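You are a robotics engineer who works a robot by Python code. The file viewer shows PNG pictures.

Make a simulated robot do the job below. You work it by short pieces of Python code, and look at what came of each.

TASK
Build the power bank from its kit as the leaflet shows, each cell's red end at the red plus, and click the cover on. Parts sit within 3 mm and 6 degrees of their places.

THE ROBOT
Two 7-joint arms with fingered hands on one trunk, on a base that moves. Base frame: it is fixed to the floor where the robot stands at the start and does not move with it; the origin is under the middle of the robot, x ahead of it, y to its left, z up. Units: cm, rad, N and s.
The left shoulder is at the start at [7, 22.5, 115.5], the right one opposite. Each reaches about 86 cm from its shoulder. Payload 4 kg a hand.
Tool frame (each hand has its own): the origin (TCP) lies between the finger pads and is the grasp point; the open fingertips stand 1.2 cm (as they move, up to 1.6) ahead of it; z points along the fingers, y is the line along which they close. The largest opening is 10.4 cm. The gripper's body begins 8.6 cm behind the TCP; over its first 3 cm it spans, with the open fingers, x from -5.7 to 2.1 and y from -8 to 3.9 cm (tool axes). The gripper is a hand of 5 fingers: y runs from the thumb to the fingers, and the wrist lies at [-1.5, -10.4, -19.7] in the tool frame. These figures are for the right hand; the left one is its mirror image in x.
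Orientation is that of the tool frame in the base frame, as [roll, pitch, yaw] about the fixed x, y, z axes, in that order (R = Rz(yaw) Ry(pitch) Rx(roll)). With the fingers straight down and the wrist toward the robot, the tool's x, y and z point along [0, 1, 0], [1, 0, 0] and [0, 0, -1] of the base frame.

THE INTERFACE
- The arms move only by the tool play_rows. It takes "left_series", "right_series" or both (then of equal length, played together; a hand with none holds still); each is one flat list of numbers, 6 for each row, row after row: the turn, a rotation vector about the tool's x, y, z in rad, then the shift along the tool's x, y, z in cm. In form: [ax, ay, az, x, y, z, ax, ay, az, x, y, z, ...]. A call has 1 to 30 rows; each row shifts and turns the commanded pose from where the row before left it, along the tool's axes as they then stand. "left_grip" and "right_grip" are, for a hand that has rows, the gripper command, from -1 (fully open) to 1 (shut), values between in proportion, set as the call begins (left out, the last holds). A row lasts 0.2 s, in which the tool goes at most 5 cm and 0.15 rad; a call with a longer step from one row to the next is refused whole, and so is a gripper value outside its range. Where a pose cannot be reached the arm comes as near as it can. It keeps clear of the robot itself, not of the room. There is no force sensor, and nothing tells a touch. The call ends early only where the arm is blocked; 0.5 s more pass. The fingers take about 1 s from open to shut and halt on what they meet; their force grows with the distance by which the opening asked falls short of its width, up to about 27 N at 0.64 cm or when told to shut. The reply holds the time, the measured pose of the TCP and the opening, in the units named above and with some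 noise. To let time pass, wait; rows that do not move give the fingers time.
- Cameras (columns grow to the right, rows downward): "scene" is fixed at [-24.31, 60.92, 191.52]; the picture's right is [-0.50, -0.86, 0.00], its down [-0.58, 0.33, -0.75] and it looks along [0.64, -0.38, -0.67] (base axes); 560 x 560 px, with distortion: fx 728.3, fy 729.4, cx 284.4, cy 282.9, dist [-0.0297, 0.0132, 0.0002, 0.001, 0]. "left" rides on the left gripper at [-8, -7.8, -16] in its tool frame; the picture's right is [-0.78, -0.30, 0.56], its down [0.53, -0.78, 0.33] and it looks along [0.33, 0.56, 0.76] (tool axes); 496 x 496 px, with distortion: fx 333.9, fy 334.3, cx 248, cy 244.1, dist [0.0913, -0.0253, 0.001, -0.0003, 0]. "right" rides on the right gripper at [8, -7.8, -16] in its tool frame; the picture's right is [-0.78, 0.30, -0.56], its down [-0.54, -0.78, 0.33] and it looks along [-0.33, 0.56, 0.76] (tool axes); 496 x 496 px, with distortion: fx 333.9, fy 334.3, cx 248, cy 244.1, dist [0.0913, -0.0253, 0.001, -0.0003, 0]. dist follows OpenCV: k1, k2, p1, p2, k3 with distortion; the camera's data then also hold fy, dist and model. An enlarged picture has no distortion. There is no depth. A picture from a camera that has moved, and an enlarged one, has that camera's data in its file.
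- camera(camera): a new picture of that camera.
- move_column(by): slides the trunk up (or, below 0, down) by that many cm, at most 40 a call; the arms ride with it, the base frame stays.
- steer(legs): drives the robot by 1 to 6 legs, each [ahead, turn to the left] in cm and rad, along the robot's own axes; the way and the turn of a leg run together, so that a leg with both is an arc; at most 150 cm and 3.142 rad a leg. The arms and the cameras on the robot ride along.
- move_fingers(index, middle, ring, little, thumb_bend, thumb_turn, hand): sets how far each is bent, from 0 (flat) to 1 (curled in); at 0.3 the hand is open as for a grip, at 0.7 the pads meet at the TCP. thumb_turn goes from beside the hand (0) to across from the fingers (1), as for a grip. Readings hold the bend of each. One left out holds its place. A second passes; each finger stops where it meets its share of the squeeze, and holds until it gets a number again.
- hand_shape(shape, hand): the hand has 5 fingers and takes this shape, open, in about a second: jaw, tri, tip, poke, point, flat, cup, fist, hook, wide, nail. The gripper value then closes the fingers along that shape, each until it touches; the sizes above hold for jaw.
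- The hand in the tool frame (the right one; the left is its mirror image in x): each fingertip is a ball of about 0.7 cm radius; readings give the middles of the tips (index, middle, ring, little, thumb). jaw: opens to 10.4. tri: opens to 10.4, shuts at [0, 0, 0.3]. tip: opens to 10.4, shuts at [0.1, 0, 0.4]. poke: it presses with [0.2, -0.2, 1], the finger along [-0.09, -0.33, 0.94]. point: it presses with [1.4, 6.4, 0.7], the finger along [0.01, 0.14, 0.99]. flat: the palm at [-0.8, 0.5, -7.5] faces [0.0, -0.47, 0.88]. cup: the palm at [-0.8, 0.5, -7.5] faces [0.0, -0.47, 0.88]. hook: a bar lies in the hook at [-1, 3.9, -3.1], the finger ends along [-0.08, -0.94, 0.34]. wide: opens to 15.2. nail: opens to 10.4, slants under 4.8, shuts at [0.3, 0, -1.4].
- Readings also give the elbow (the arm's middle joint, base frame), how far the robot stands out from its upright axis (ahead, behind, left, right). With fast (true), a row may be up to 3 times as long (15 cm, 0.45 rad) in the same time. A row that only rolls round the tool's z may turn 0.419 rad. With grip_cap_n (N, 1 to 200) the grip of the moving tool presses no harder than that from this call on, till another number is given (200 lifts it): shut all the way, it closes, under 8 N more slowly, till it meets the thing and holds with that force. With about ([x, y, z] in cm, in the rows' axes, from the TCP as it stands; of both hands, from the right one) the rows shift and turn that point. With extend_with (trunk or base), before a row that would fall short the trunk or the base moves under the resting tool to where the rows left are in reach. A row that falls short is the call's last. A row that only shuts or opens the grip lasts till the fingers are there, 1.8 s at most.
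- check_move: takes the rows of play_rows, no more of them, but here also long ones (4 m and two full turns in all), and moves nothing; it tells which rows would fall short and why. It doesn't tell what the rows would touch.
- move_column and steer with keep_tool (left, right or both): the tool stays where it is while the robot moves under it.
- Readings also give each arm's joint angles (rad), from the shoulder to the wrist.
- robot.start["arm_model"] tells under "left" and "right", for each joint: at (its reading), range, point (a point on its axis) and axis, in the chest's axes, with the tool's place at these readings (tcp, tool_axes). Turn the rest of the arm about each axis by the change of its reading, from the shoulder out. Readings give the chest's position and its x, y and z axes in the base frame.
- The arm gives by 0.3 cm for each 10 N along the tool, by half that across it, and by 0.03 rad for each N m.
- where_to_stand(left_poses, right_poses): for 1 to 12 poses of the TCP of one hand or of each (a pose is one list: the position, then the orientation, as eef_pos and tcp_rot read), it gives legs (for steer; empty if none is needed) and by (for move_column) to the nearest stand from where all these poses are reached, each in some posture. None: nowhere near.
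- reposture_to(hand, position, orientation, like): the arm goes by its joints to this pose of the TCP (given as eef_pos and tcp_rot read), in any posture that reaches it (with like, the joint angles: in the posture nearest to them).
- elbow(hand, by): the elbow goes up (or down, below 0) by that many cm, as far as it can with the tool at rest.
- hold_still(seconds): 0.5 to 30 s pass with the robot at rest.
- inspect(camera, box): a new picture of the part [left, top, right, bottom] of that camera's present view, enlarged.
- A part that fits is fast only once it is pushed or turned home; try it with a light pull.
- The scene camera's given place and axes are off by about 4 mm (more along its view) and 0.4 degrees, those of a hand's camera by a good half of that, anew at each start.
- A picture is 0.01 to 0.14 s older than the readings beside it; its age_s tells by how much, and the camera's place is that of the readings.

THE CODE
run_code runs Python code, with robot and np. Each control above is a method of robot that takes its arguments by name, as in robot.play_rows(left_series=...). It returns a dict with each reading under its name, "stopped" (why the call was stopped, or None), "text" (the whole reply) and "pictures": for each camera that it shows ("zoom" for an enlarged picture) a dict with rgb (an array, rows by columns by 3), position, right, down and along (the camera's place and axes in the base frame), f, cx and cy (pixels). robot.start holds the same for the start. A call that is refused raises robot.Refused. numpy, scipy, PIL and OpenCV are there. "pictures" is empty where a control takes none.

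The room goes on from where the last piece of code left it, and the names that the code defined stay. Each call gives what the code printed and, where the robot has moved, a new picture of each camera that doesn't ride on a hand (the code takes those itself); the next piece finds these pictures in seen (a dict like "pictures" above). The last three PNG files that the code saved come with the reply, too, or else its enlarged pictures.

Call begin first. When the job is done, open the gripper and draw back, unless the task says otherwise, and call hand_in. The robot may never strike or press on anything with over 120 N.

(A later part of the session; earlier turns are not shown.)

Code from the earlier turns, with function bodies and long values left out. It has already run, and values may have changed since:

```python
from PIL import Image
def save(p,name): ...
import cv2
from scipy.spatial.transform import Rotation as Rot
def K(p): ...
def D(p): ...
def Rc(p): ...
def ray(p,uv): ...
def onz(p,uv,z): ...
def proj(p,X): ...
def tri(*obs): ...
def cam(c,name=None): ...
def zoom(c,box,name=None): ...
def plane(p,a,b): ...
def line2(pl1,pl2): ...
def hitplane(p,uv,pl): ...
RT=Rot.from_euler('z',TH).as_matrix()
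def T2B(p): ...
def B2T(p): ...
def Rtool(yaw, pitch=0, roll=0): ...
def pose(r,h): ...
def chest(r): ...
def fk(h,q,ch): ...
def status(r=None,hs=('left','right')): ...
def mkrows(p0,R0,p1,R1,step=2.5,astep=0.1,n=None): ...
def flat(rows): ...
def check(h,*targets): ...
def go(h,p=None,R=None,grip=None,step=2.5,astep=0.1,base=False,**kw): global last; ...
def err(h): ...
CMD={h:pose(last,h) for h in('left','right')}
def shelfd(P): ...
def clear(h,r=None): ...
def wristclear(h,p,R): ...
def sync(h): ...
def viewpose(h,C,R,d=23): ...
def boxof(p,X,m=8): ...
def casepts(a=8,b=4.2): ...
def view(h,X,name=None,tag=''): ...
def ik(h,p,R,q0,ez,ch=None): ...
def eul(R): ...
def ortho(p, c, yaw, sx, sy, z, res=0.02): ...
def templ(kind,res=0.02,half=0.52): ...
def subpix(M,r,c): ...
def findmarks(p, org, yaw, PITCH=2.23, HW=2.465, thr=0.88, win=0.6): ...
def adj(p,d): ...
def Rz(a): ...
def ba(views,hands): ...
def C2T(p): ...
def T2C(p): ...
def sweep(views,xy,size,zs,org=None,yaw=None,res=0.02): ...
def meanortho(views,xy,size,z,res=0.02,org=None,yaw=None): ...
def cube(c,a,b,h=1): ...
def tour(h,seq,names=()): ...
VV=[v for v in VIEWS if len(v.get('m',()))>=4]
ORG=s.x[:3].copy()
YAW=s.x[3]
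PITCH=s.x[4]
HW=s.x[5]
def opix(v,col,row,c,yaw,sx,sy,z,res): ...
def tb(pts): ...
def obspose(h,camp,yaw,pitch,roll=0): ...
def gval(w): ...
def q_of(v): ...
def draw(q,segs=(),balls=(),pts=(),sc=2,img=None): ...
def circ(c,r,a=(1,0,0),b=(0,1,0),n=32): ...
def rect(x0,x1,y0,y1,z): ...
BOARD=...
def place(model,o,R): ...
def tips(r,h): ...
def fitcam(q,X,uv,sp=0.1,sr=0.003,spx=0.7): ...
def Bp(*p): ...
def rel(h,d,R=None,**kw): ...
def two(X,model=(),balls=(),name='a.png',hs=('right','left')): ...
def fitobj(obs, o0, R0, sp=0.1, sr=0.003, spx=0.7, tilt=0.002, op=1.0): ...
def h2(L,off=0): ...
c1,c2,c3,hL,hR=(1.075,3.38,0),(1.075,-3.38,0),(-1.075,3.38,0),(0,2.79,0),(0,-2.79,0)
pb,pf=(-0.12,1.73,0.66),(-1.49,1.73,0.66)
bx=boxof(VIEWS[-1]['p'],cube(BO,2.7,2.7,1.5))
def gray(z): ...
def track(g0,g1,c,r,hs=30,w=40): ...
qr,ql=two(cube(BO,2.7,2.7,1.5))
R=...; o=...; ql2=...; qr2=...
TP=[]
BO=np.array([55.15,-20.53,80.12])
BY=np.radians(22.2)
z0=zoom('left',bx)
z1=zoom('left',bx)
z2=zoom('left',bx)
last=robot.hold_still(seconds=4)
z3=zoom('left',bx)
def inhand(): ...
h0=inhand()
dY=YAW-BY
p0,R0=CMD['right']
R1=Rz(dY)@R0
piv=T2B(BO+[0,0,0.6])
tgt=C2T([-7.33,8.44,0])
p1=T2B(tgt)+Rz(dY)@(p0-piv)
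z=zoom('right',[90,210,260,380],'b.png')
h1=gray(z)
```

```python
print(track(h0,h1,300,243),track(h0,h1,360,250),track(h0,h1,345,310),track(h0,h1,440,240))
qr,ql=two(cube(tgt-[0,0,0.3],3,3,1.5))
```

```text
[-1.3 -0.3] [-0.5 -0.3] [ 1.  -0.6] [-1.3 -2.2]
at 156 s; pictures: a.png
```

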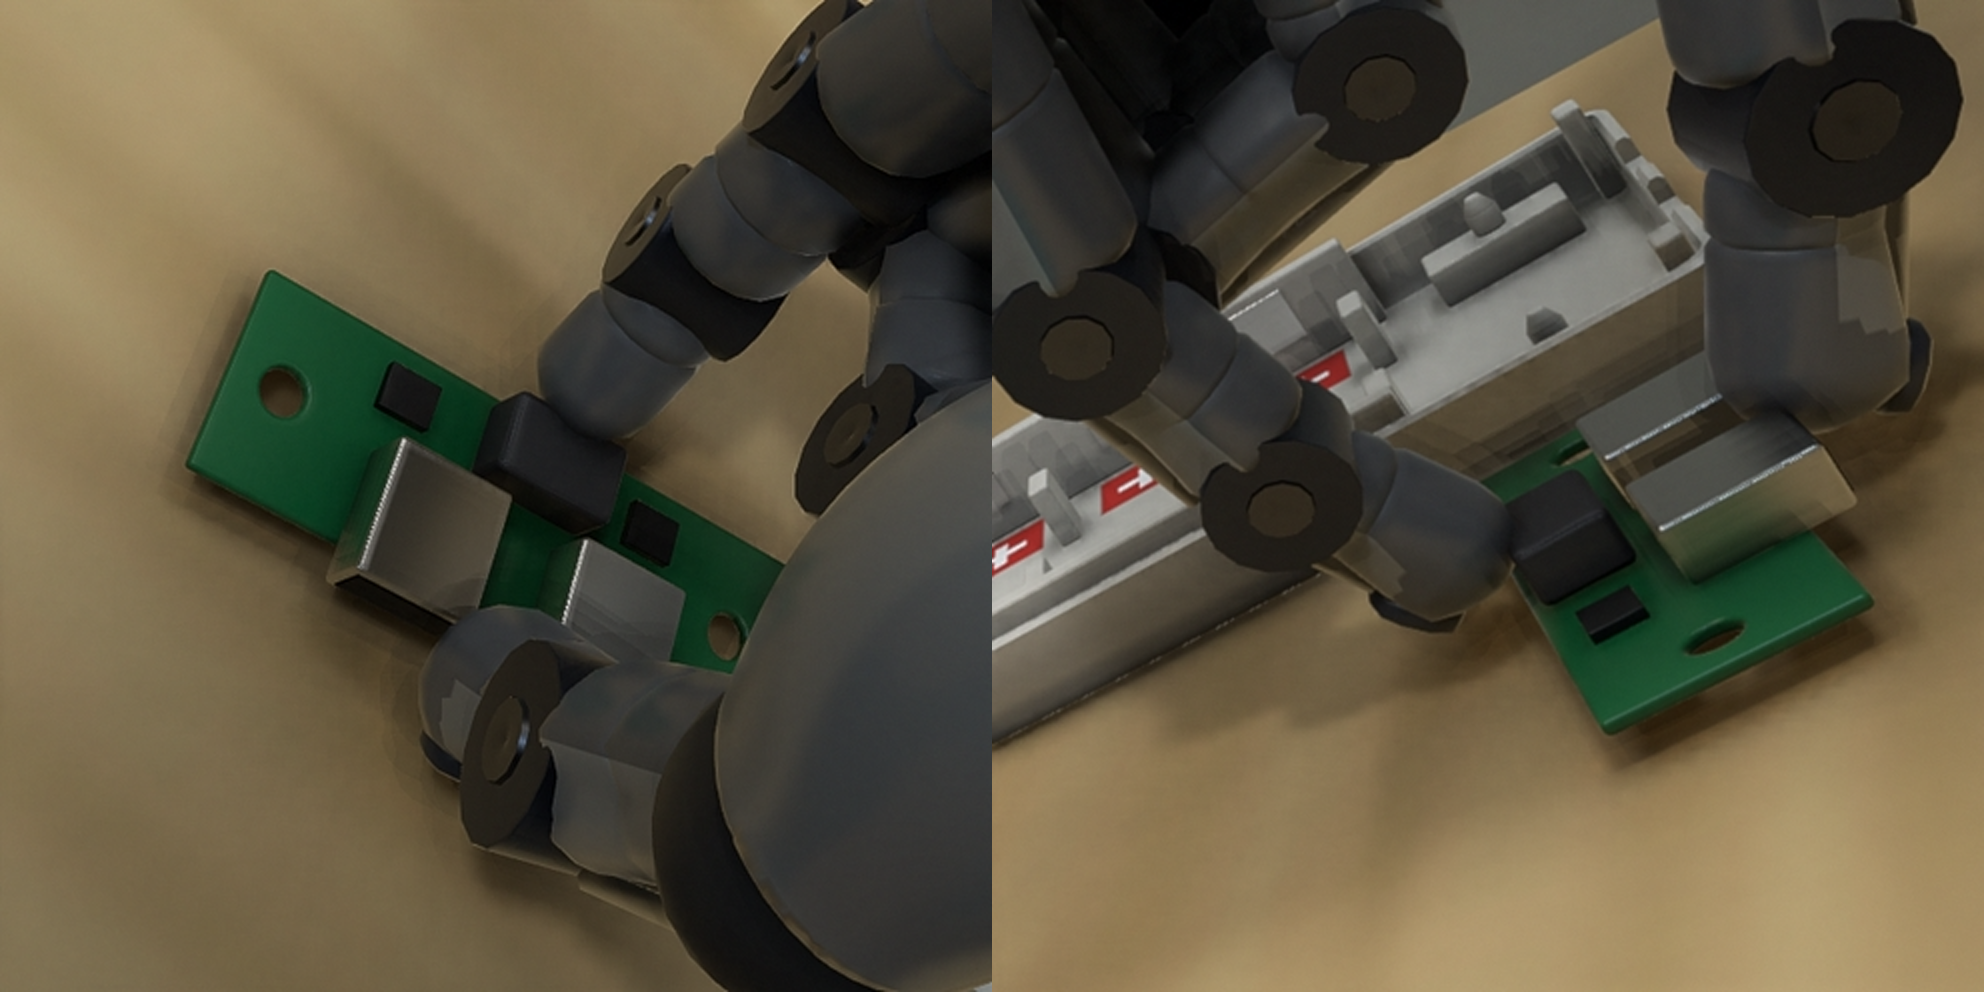

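```python
t=obspose('left',(46,-3,94),-72,-42);go('left',*t,step=3)
rel('right',[0,0,1.5],step=0.5);rel('right',Rz(YAW)@[0,-8.44,0],step=0.9);status(hs=['right']);print(last['right_fingertips'],err('right'))
h1=inhand();print(track(h0,h1,300,243),track(h0,h1,360,250),track(h0,h1,345,310),track(h0,h1,440,240))
PEG=[circ((-7.33,2.79*s,z),r) for s in(1,-1) for z,r in((0.45,0.2),(1.05,0.08))]
CASE=PEG+[rect(-5.7,5.75,3.32,3.62,1.22),rect(-5.7,5.75,-3.62,-3.32,1.22),rect(-9.15,6.08,-3.9,3.9,0.9)]+[rect((i-2)*2.22-0.66,(i-2)*2.22+0.66,s*2.458-0.66,s*2.458+0.66,0) for i in range(5) for s in(1,-1)]+[rect(x-.15,x+.15,s*1.8-.4,s*1.8+.4,0.85) for x in(-5.55,-3.33,-1.11,1.11,3.33,5.55) for s in(1,-1)]
X=[C2T([x,y,z]) for x in(-9.2,-2) for y in(-3.9,3.9) for z in(0,2.2)]
qr,ql=two(X,place(CASE,ORG,Rz(YAW)))
```

```text
right tcp [ 53.085 -29.664  83.43 ] yaw 12.5 z [0.031, 0.004, -1.0] w 2.0 wrist [ 42.659 -33.376 102.805] elbow [ 23.586 -57.347  97.672] q [0.387, 1.21, -0.503, 2.405, 0.813, -1.257, 0.775]
base [11.09, -0.15, 0.392] chest [ 10.387  -4.269 108.64 ] stopped None t 160.8
[[0.13, 1.6, 0.41], [-0.84, -0.29, -5.5], [-2.37, -0.6, -6.23], [-3.62, -0.64, -6.77], [-0.04, -1.84, 0.15]] (array([-0.08 ,  0.054,  0.1  ]), array([-0.157, -0.088,  0.482]))
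[-13.7  10.6] [-0.7 -0.6] [ 1.1 -2.5] [-1.3 -2.2]
at 161 s; pictures: scene, a.png
```

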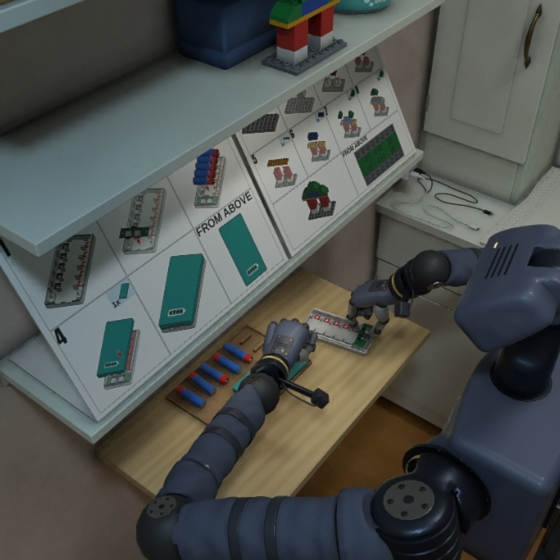

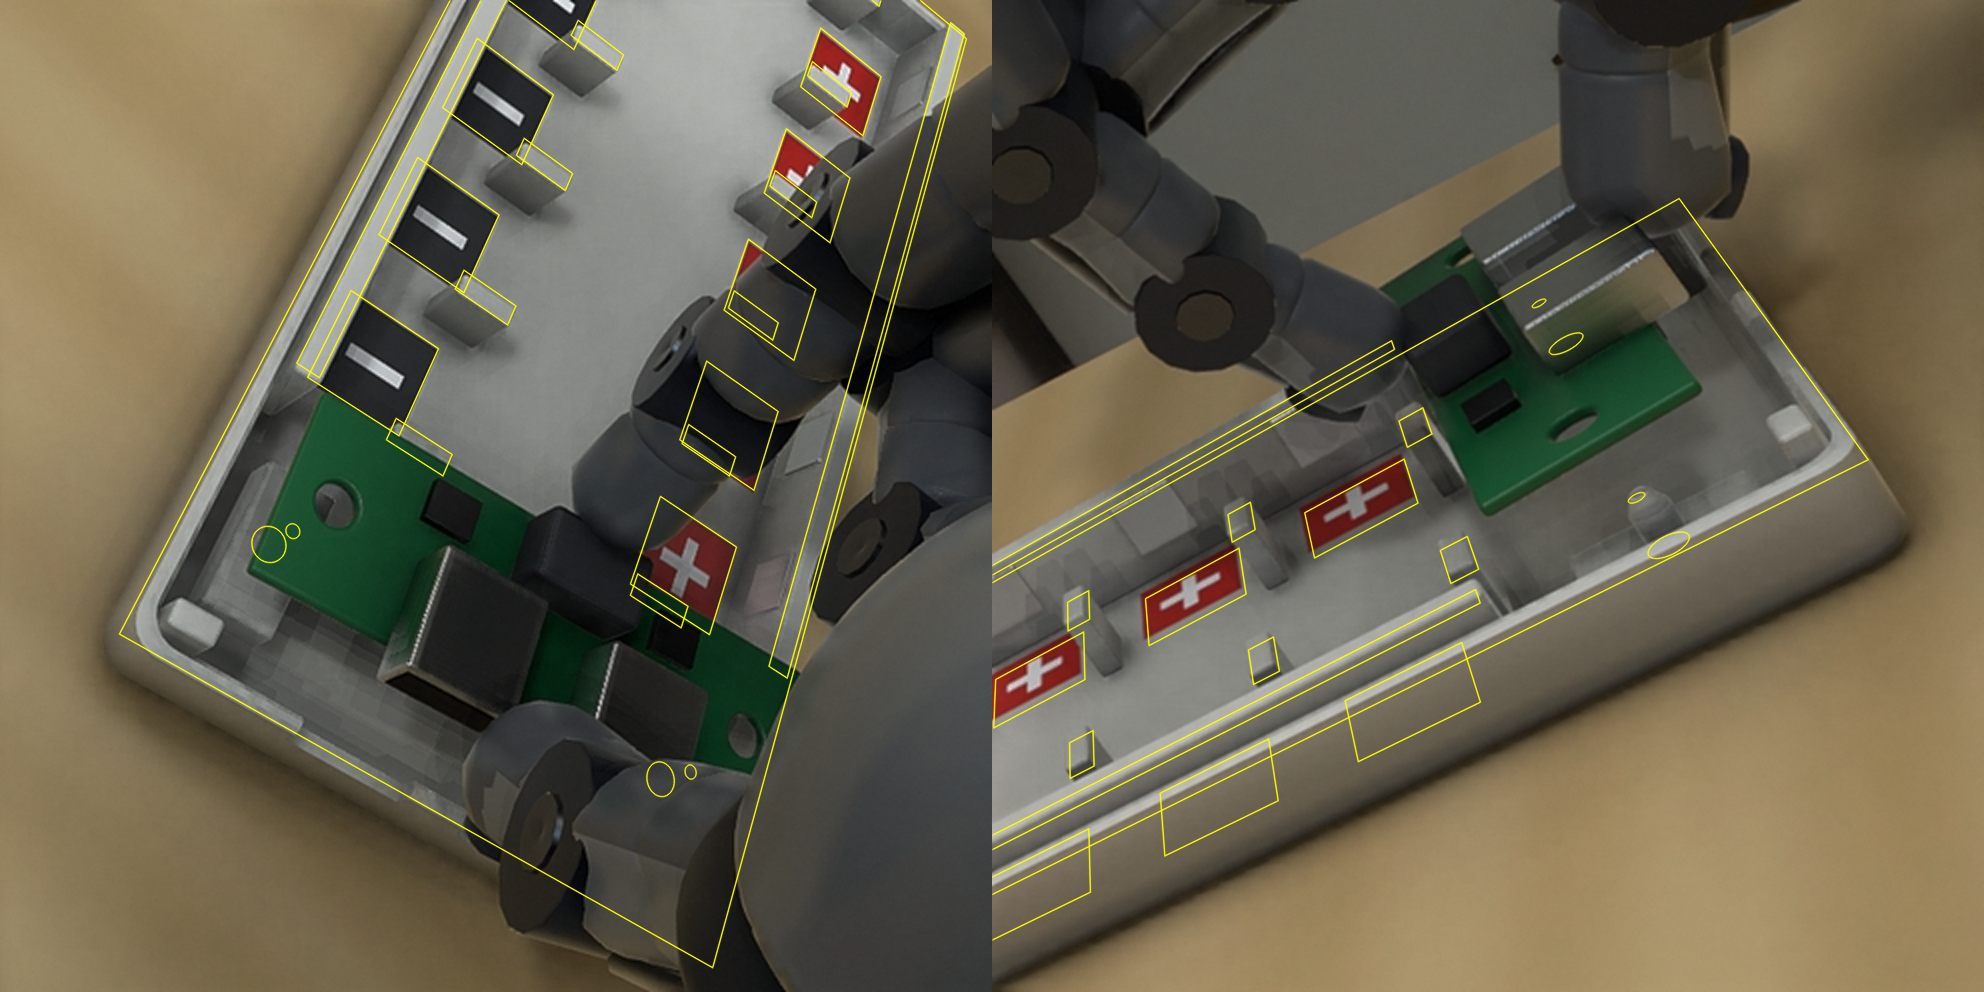

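```python
def lockcase(q,thr=0.85,extra=()):
    m=findmarks(q,ORG,YAW,PITCH,HW,thr=thr,win=0.55)
    X=[C2T([(i-2)*PITCH,s*HW,0]) for i,s in m]+[C2T(e[0]) for e in extra];uv=[v[0] for v in m.values()]+[e[1] for e in extra]
    if not X: print('no marks');return q
    q2,e,mx=fitcam(q,X,uv,spx=0.5);print('marks',list(m),e[:3],'maxres %.2f'%mx);return q2
qr2=lockcase(qr);ql2=lockcase(ql,0.8)
pr_=(-0.12,-0.45,0.66)
def rel2case(o,R): return T2C(o),np.degrees(Rot.from_matrix(Rz(YAW).T@R).as_rotvec())
o,R,qs=fitobj([(qr2,[c1,c3,hL,hR,pb,pf,pr_],h2([(324,396),(249,569),(337,504),(745,737),(445,547),(407,661),(615,642)])),(ql2,[c1,c3,hL,pb,pf],h2([(1486,509),(1700,384),(1574,425),(1526,328),(1656,251)],992))],C2T([-7.33,0,1.9]),Rz(YAW),sp=0.005,sr=0.0002,tilt=0.1)
print(rel2case(o,R),T2C(o+R@hL),T2C(o+R@hR))
Image.fromarray(np.hstack([draw(q,place(CASE,ORG,Rz(YAW))+place(BOARD,o,R)) for q in qs])).save('a.png')
```

```text
marks [(0, 1), (1, 1), (2, 1), (0, -1)] [-0.015 -0.05  -0.074] maxres 0.33
marks [(0, -1), (1, -1), (2, -1)] [0.036 0.035 0.038] maxres 0.23
fit chi2 36.6 n 24
(array([-7.135,  0.006,  1.949]), array([-0.357,  2.692,  2.064])) [-7.236  2.794  1.934] [-7.034 -2.782  1.964]
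at 161 s; pictures: a.png
```

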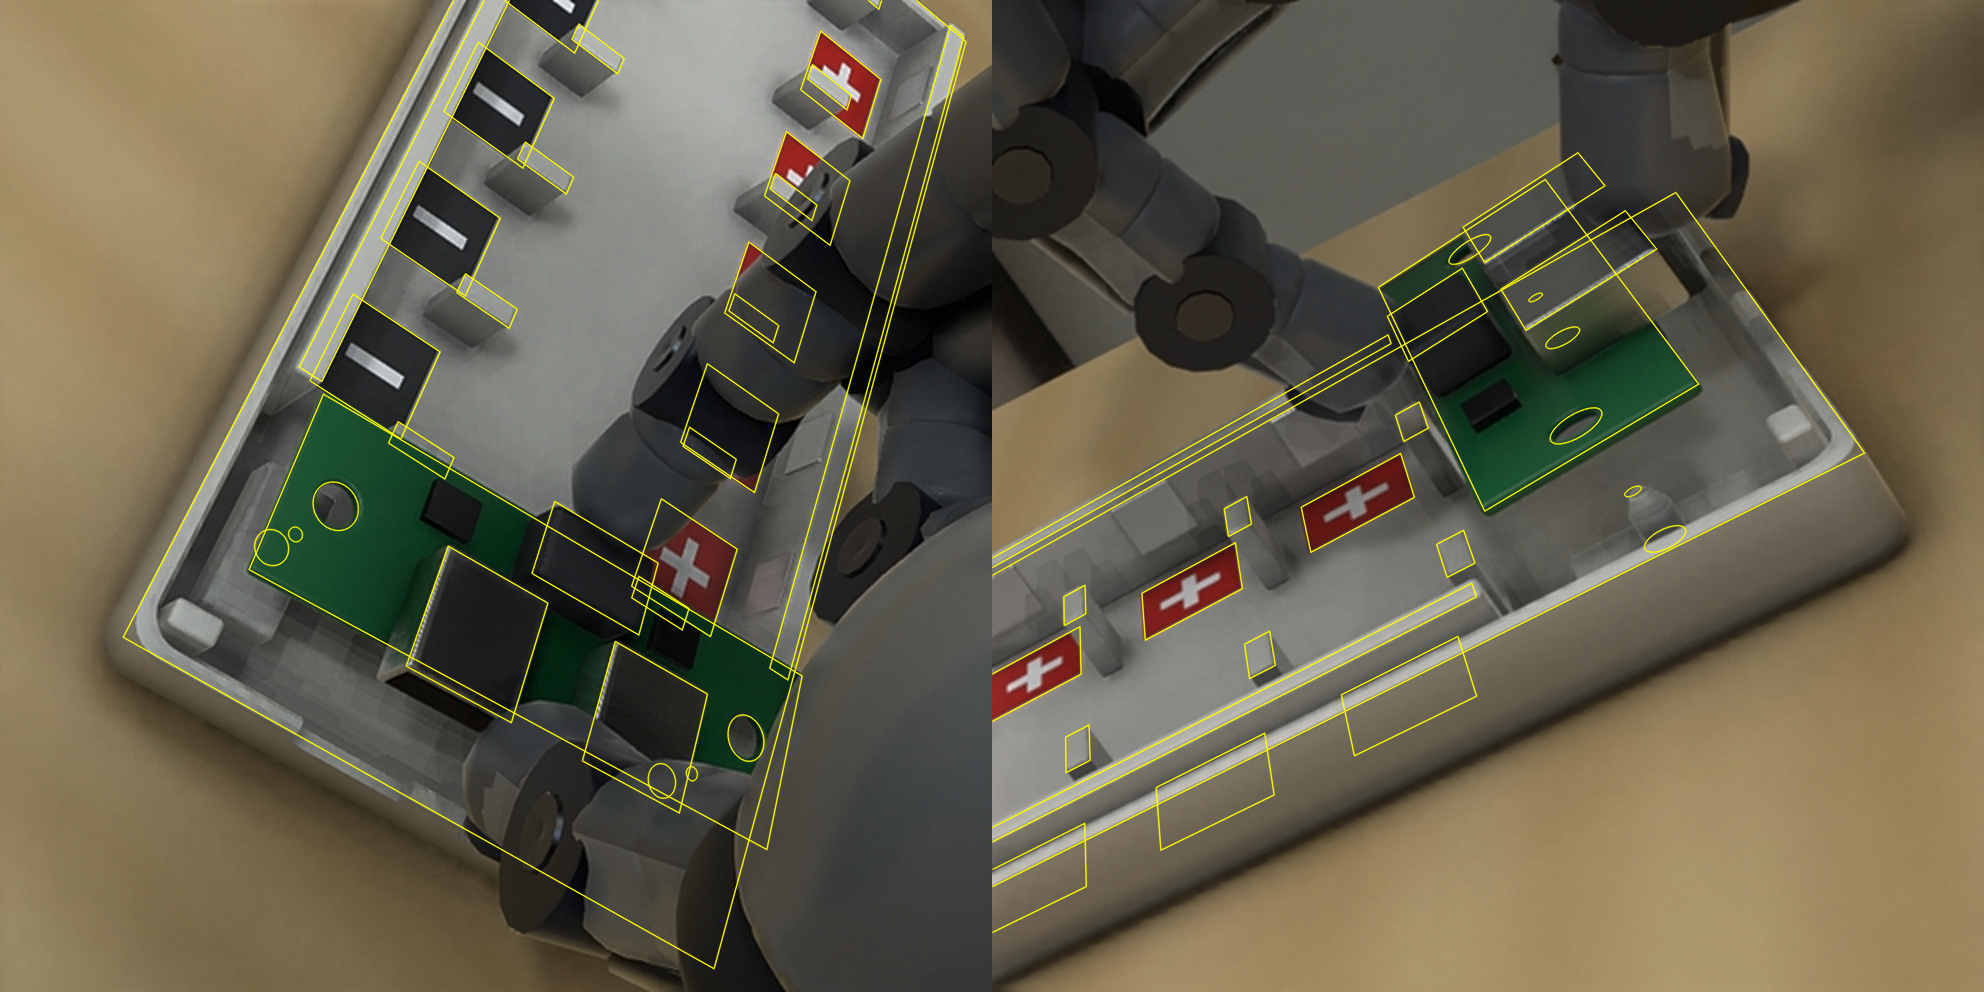

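```python
rows=[]
for sy in(1,-1):
    ims=[]
    for z in(0.45,0.8,0.95,1.05):
        im=meanortho(VV,(-7.35,2.79*sy),(2.2,1.6),z,res=0.005).copy();cv2.line(im,(160,0),(160,440),(255,0,0),1);cv2.line(im,(0,220),(320,220),(255,0,0),1);ims.append(im)
    rows.append(np.hstack(ims))
Image.fromarray(np.vstack(rows)).save('a.png')
```

```text
at 161 s; pictures: a.png
```

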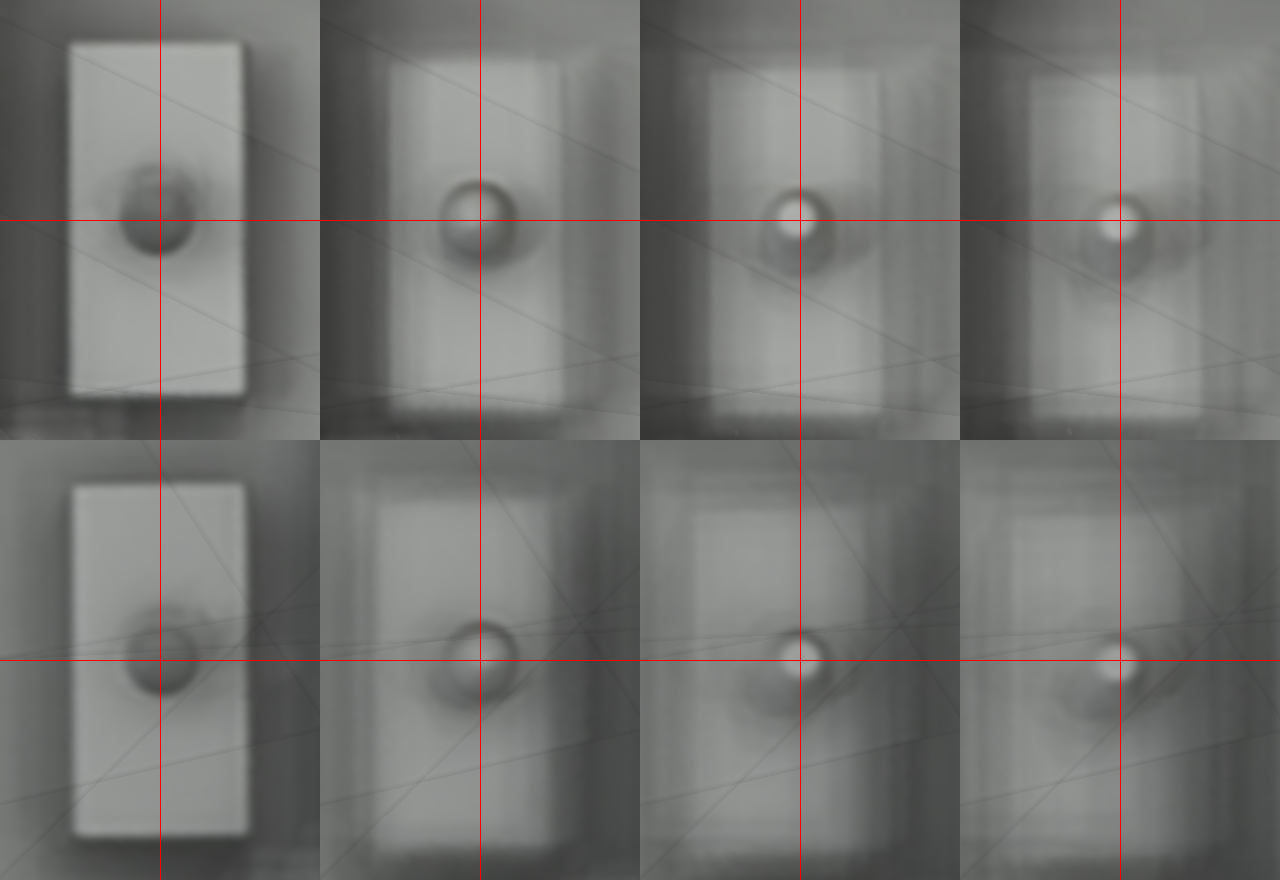

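```python
def moveobj(h,o,R,o1,R1,**kw):
    # move held object from (o,R) to (o1,R1), table frame
    dR=RT@R1@R.T@RT.T;p0,R0=CMD[h]
    return go(h,T2B(o1)+dR@(p0-T2B(o)),dR@R0,base=True,**kw)
PEG=[circ((-7.345,2.8*s,z),r) for s in(1,-1) for z,r in((0.45,0.19),(0.99,0.1))];CASE=PEG+CASE[4:]
o1=C2T([-7.345,0,1.33]);R1=Rz(YAW)@Rot.from_euler('y',1.5,degrees=True).as_matrix()
moveobj('right',o,R,o1,R1,step=0.25)
print(err('right'),last['right_width'])
qr,ql=two(X);qr2=lockcase(qr);ql2=lockcase(ql,0.8)
Image.fromarray(np.hstack([draw(q,place(PEG,ORG,Rz(YAW))+place(BOARD[:5],o1,R1)) for q in (qr2,ql2)])).save('a.png')
```

```text
(array([-0.247,  0.214,  0.021]), array([-0.089,  0.207,  0.429])) 2.02
marks [(0, 1), (1, 1), (2, 1), (0, -1)] [ 0.023 -0.069 -0.033] maxres 0.46
marks [(0, -1), (1, -1), (2, -1)] [0.033 0.034 0.032] maxres 0.21
at 162 s; pictures: scene, a.png
```

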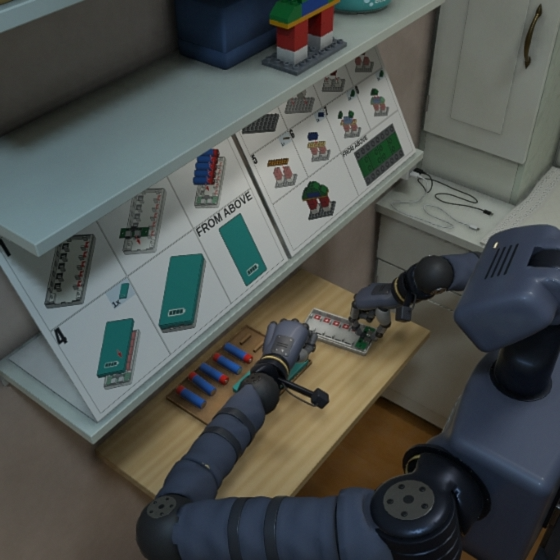

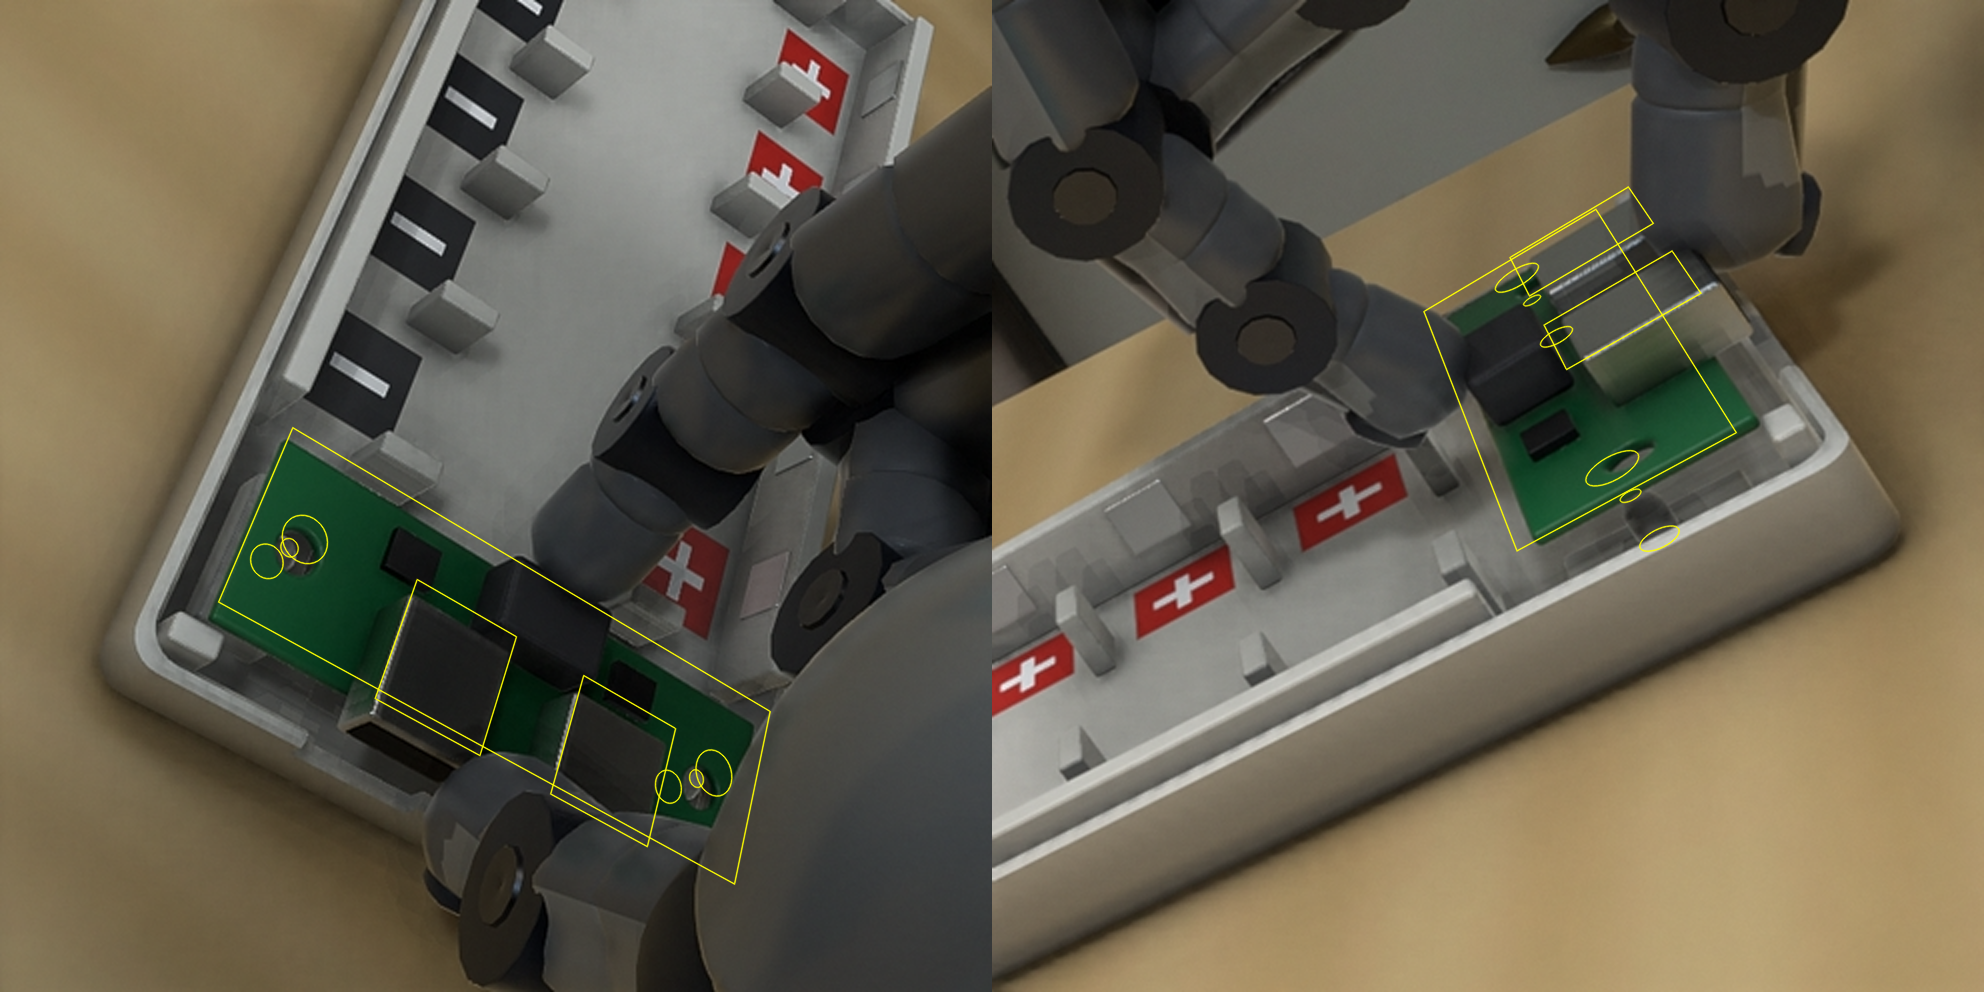

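```python
o,R,qs=fitobj([(qr2,[c1,c3,hL,hR,pb,pf,pr_],h2([(287,441),(211,617),(299,551),(704,787),(410,593),(371,711),(577,689)])),(ql2,[c1,c3,hL,pb,pf],h2([(1536,540),(1757,421),(1630,457),(1586,359),(1718,285)],992))],o1,R1,sp=0.005,sr=0.0002,tilt=0.1)
print(rel2case(o,R),T2C(o+R@hL),T2C(o+R@hR))
# board pose in the right camera's frame, for reuse
def tocam(q,o,R): return Rc(q).T@(T2B(o)-q['position']),Rc(q).T@RT@R
def fromcam(q,oc,Rcam): return B2T(q['position']+Rc(q)@oc),RT.T@Rc(q)@Rcam
BIN=tocam(qs[0],o,R)
d=C2T([-7.345,0,0])-o;d[2]=0;print(d)
rel('right',d);print(err('right'))
qr,ql=two(X);qr2=lockcase(qr);ql2=lockcase(ql,0.8)
o,R=fromcam(qr2,*BIN);print(rel2case(o,R),T2C(o+R@hL),T2C(o+R@hR))
Image.fromarray(np.hstack([draw(q,place(PEG,ORG,Rz(YAW))+place(BOARD[:5],o,R)) for q in (qr2,ql2)])).save('a.png')
```

```text
fit chi2 20.9 n 24
(array([-7.519,  0.013,  1.29 ]), array([0.999, 1.879, 0.153])) [-7.526  2.802  1.338] [-7.512 -2.777  1.241]
[0.173 0.022 0.   ]
(array([-0.131,  0.082,  0.131]), array([-0.033,  0.218,  0.429]))
marks [(0, 1), (1, 1), (2, 1), (0, -1)] [ 0.041 -0.103 -0.023] maxres 0.45
marks [(0, -1), (1, -1), (2, -1)] [0.035 0.029 0.03 ] maxres 0.21
(array([-7.256,  0.032,  1.397]), array([1.045, 1.824, 0.113])) [-7.261  2.822  1.448] [-7.251 -2.757  1.346]
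at 162 s; pictures: scene, a.png
```

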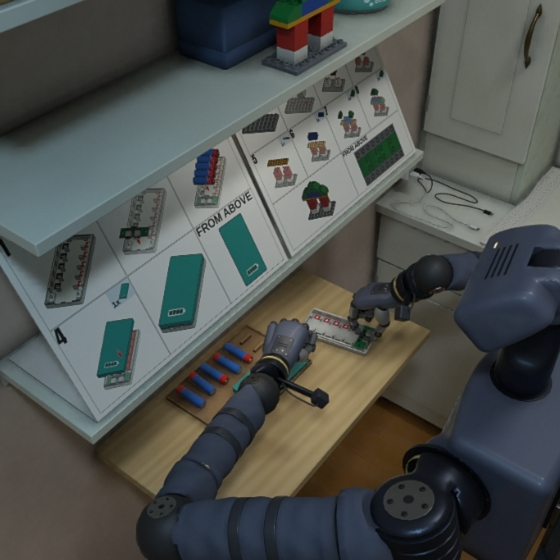

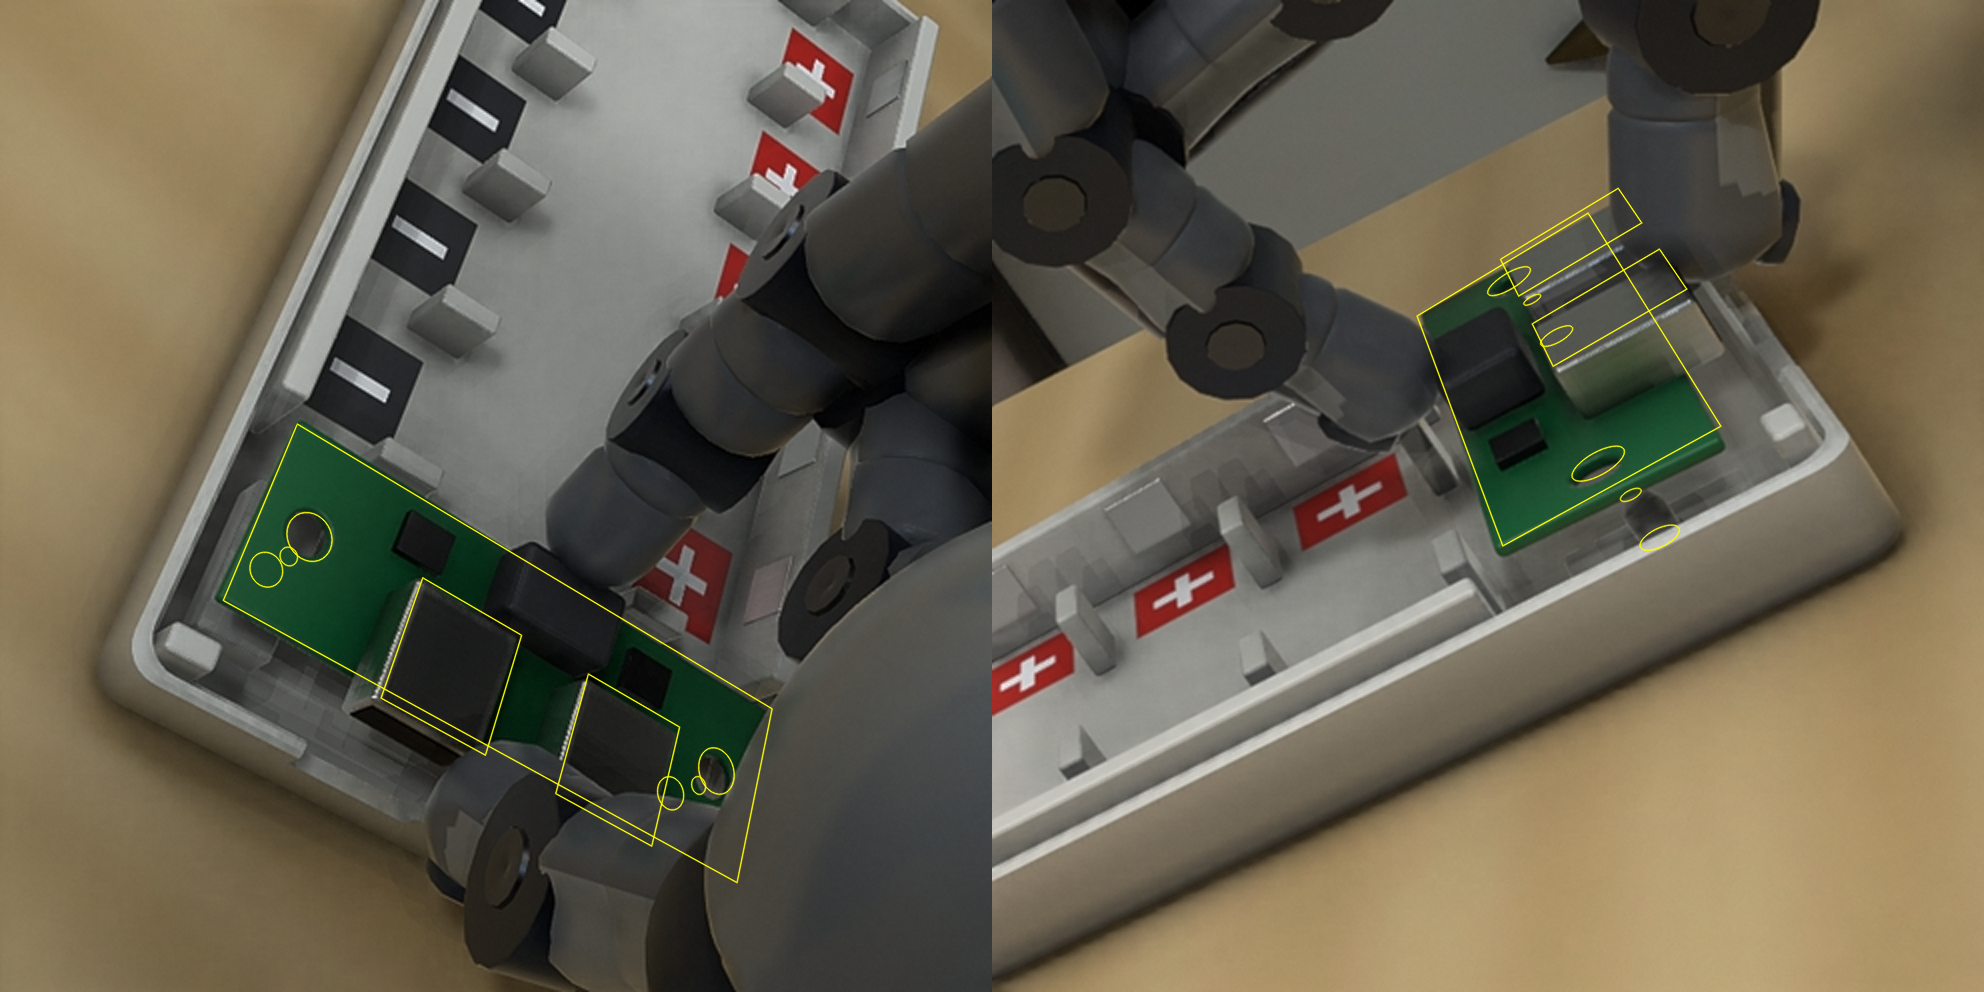

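```python
rel('right',Rz(YAW)@[-0.045,-0.02,-0.5],step=0.13);print(err('right'),last['right_width'])
qr,ql=two(X);qr2=lockcase(qr);ql2=lockcase(ql,0.8)
o,R=fromcam(qr2,*BIN);print(rel2case(o,R),T2C(o+R@hL),T2C(o+R@hR))
Image.fromarray(np.hstack([draw(q) for q in (qr2,ql2)])).save('a.png')
```

```text
(array([-0.045,  0.168,  0.081]), array([-0.033,  0.218,  0.429])) 1.97
marks [(0, 1), (1, 1), (2, 1), (0, -1)] [ 0.015 -0.037 -0.121] maxres 0.52
marks [(0, -1), (1, -1), (2, -1)] [0.047 0.026 0.03 ] maxres 0.22
(array([-7.257,  0.006,  0.981]), array([0.997, 1.928, 0.032])) [-7.258  2.796  1.029] [-7.256 -2.783  0.932]
at 163 s; pictures: scene, a.png
```

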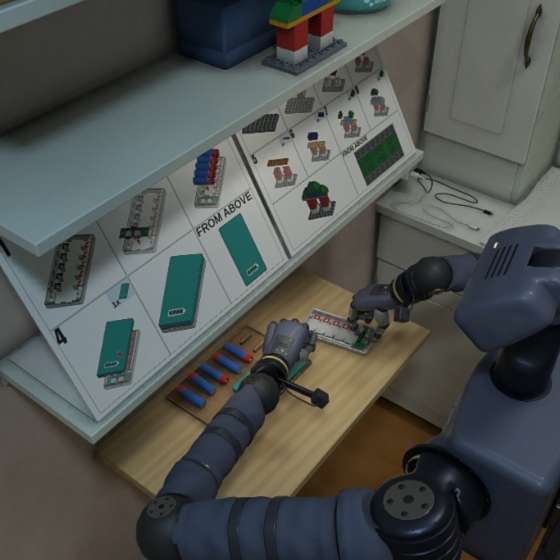

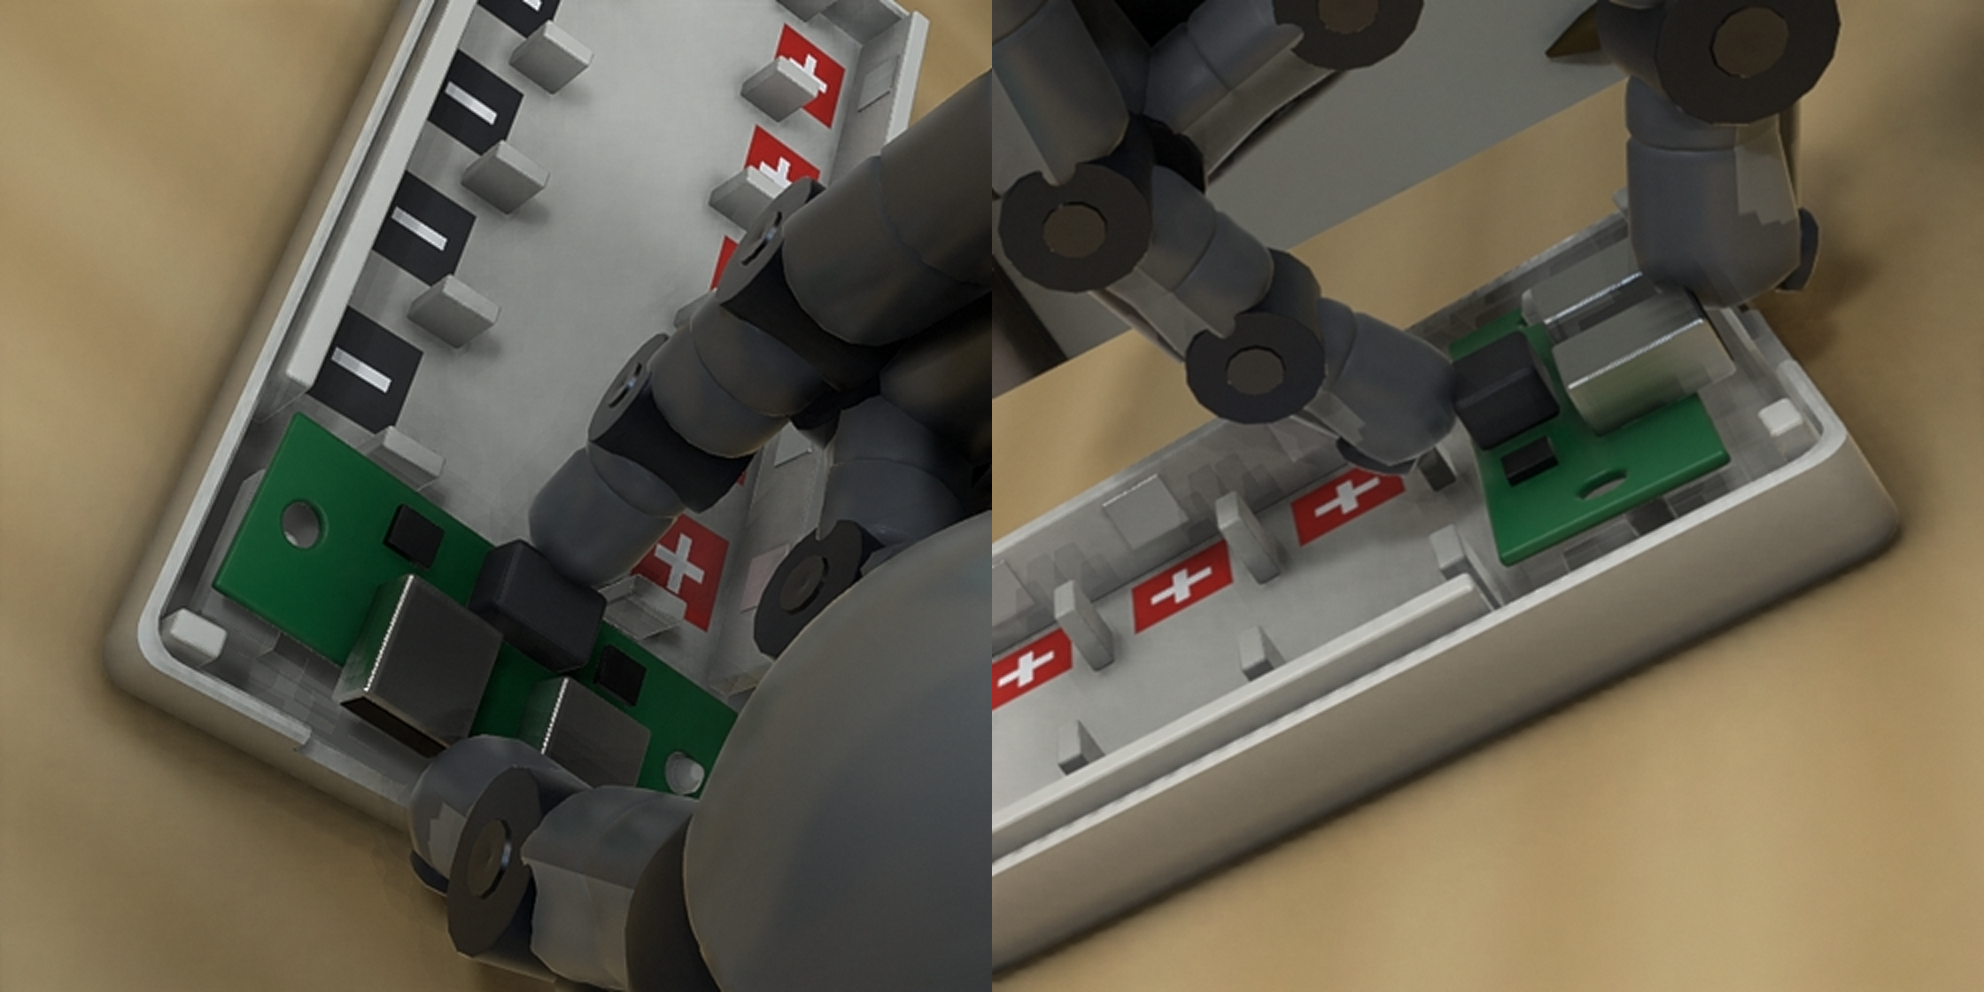

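```python
o,R,qs=fitobj([(qr2,[c1,c3,hL,hR,pb,pf,pr_],h2([(298,412),(215,584),(303,524),(685,773),(411,575),(365,693),(567,678)])),(ql2,[c1,c3,hL,pb,pf],h2([(1502,559),(1727,452),(1602,484),(1570,390),(1705,319)],992))],o,R,sp=0.005,sr=0.0002,tilt=0.1)
print(rel2case(o,R),T2C(o+R@hL),T2C(o+R@hR))
Image.fromarray(np.hstack([draw(q,place(PEG,ORG,Rz(YAW))+place(BOARD[:5],o,R)) for q in qs])).save('a.png')
```

```text
fit chi2 20.5 n 24
(array([-7.278,  0.039,  0.983]), array([ 3.861, -1.286, -1.715])) [-7.197  2.821  1.171] [-7.36  -2.744  0.794]
at 163 s; pictures: a.png
```

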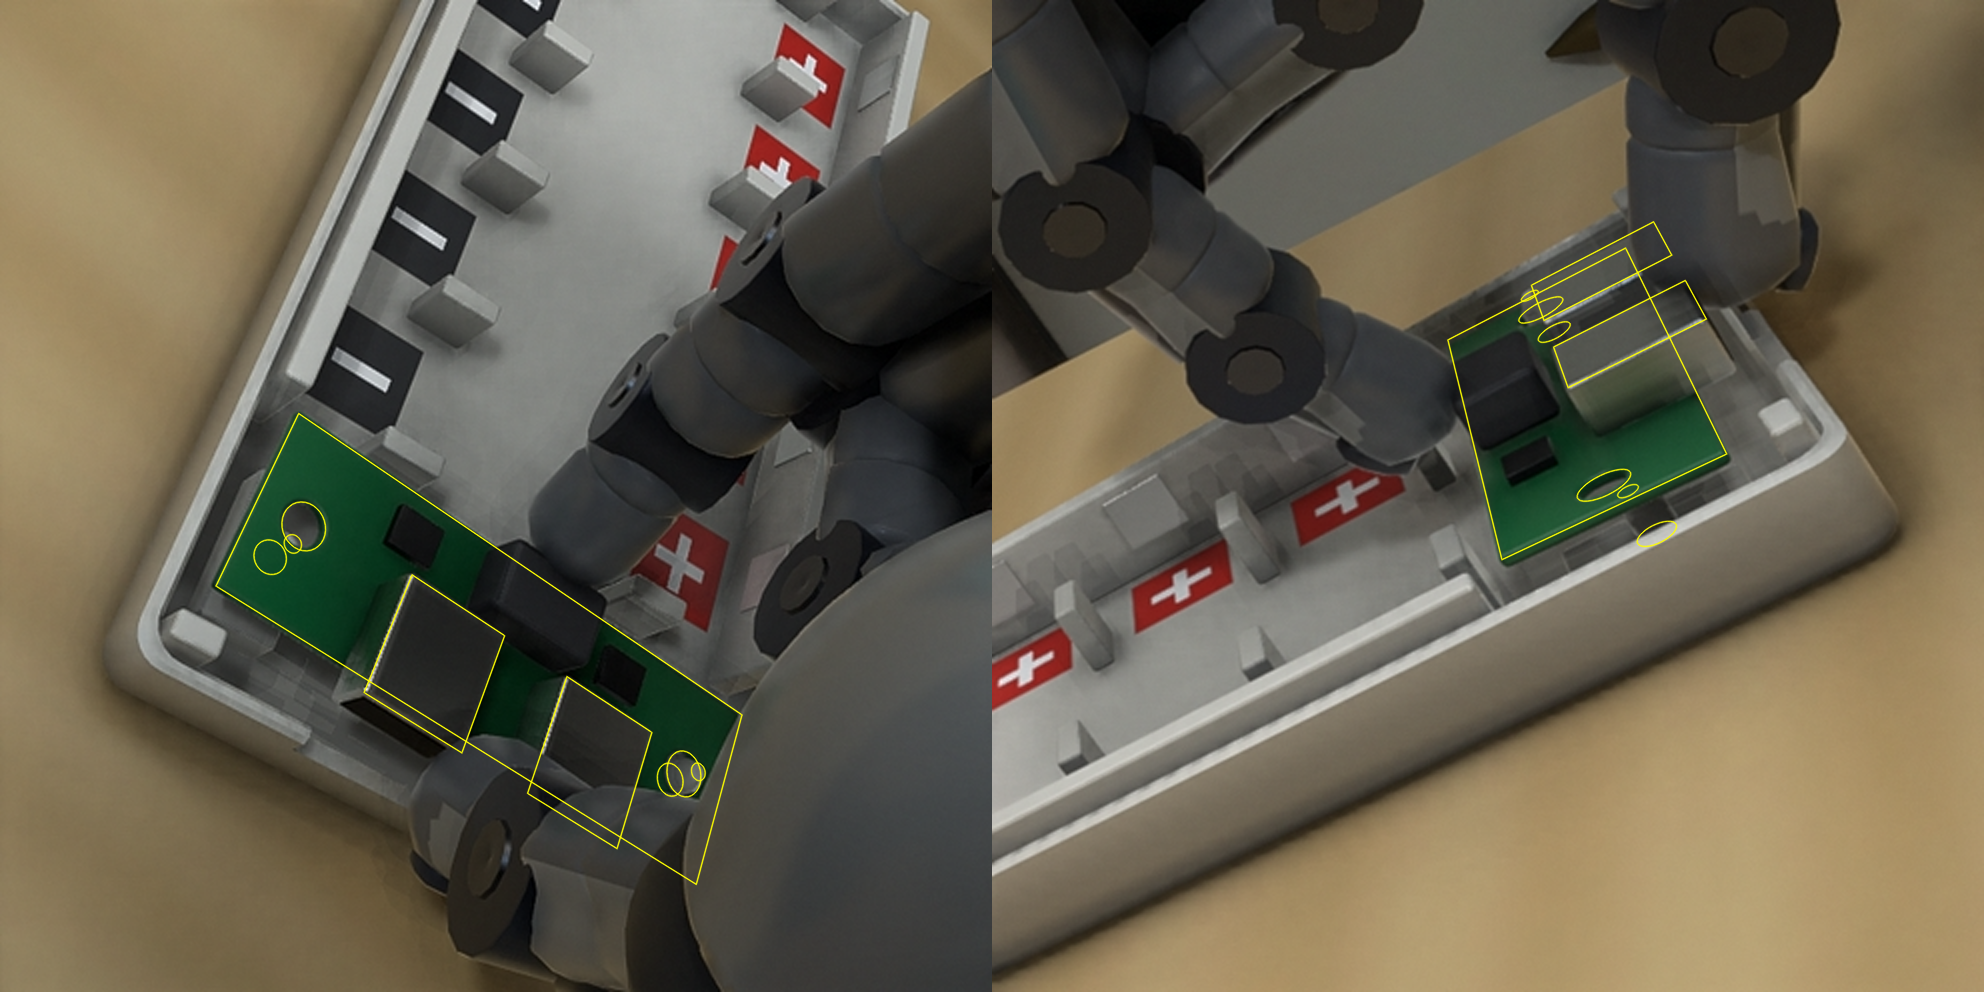

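```python
pv=C2T([-7.345,-2.8,0.8])
moveobj('right',pv,np.eye(3),pv+Rz(YAW)@[-0.01,-0.03,0],Rz(np.radians(2.0)),astep=0.012);print(err('right'),last['right_width'])
qr,ql=two(X);qr2=lockcase(qr);ql2=lockcase(ql,0.8)
Image.fromarray(np.hstack([draw(q) for q in (qr2,ql2)])).save('a.png')
```

```text
(array([-0.057,  0.151,  0.001]), array([-0.176,  0.305,  0.091])) 1.97
marks [(0, 1), (1, 1), (2, 1), (0, -1)] [ 0.014 -0.024 -0.061] maxres 0.48
marks [(0, -1), (1, -1), (2, -1)] [0.047 0.029 0.027] maxres 0.20
at 164 s; pictures: scene, a.png
```

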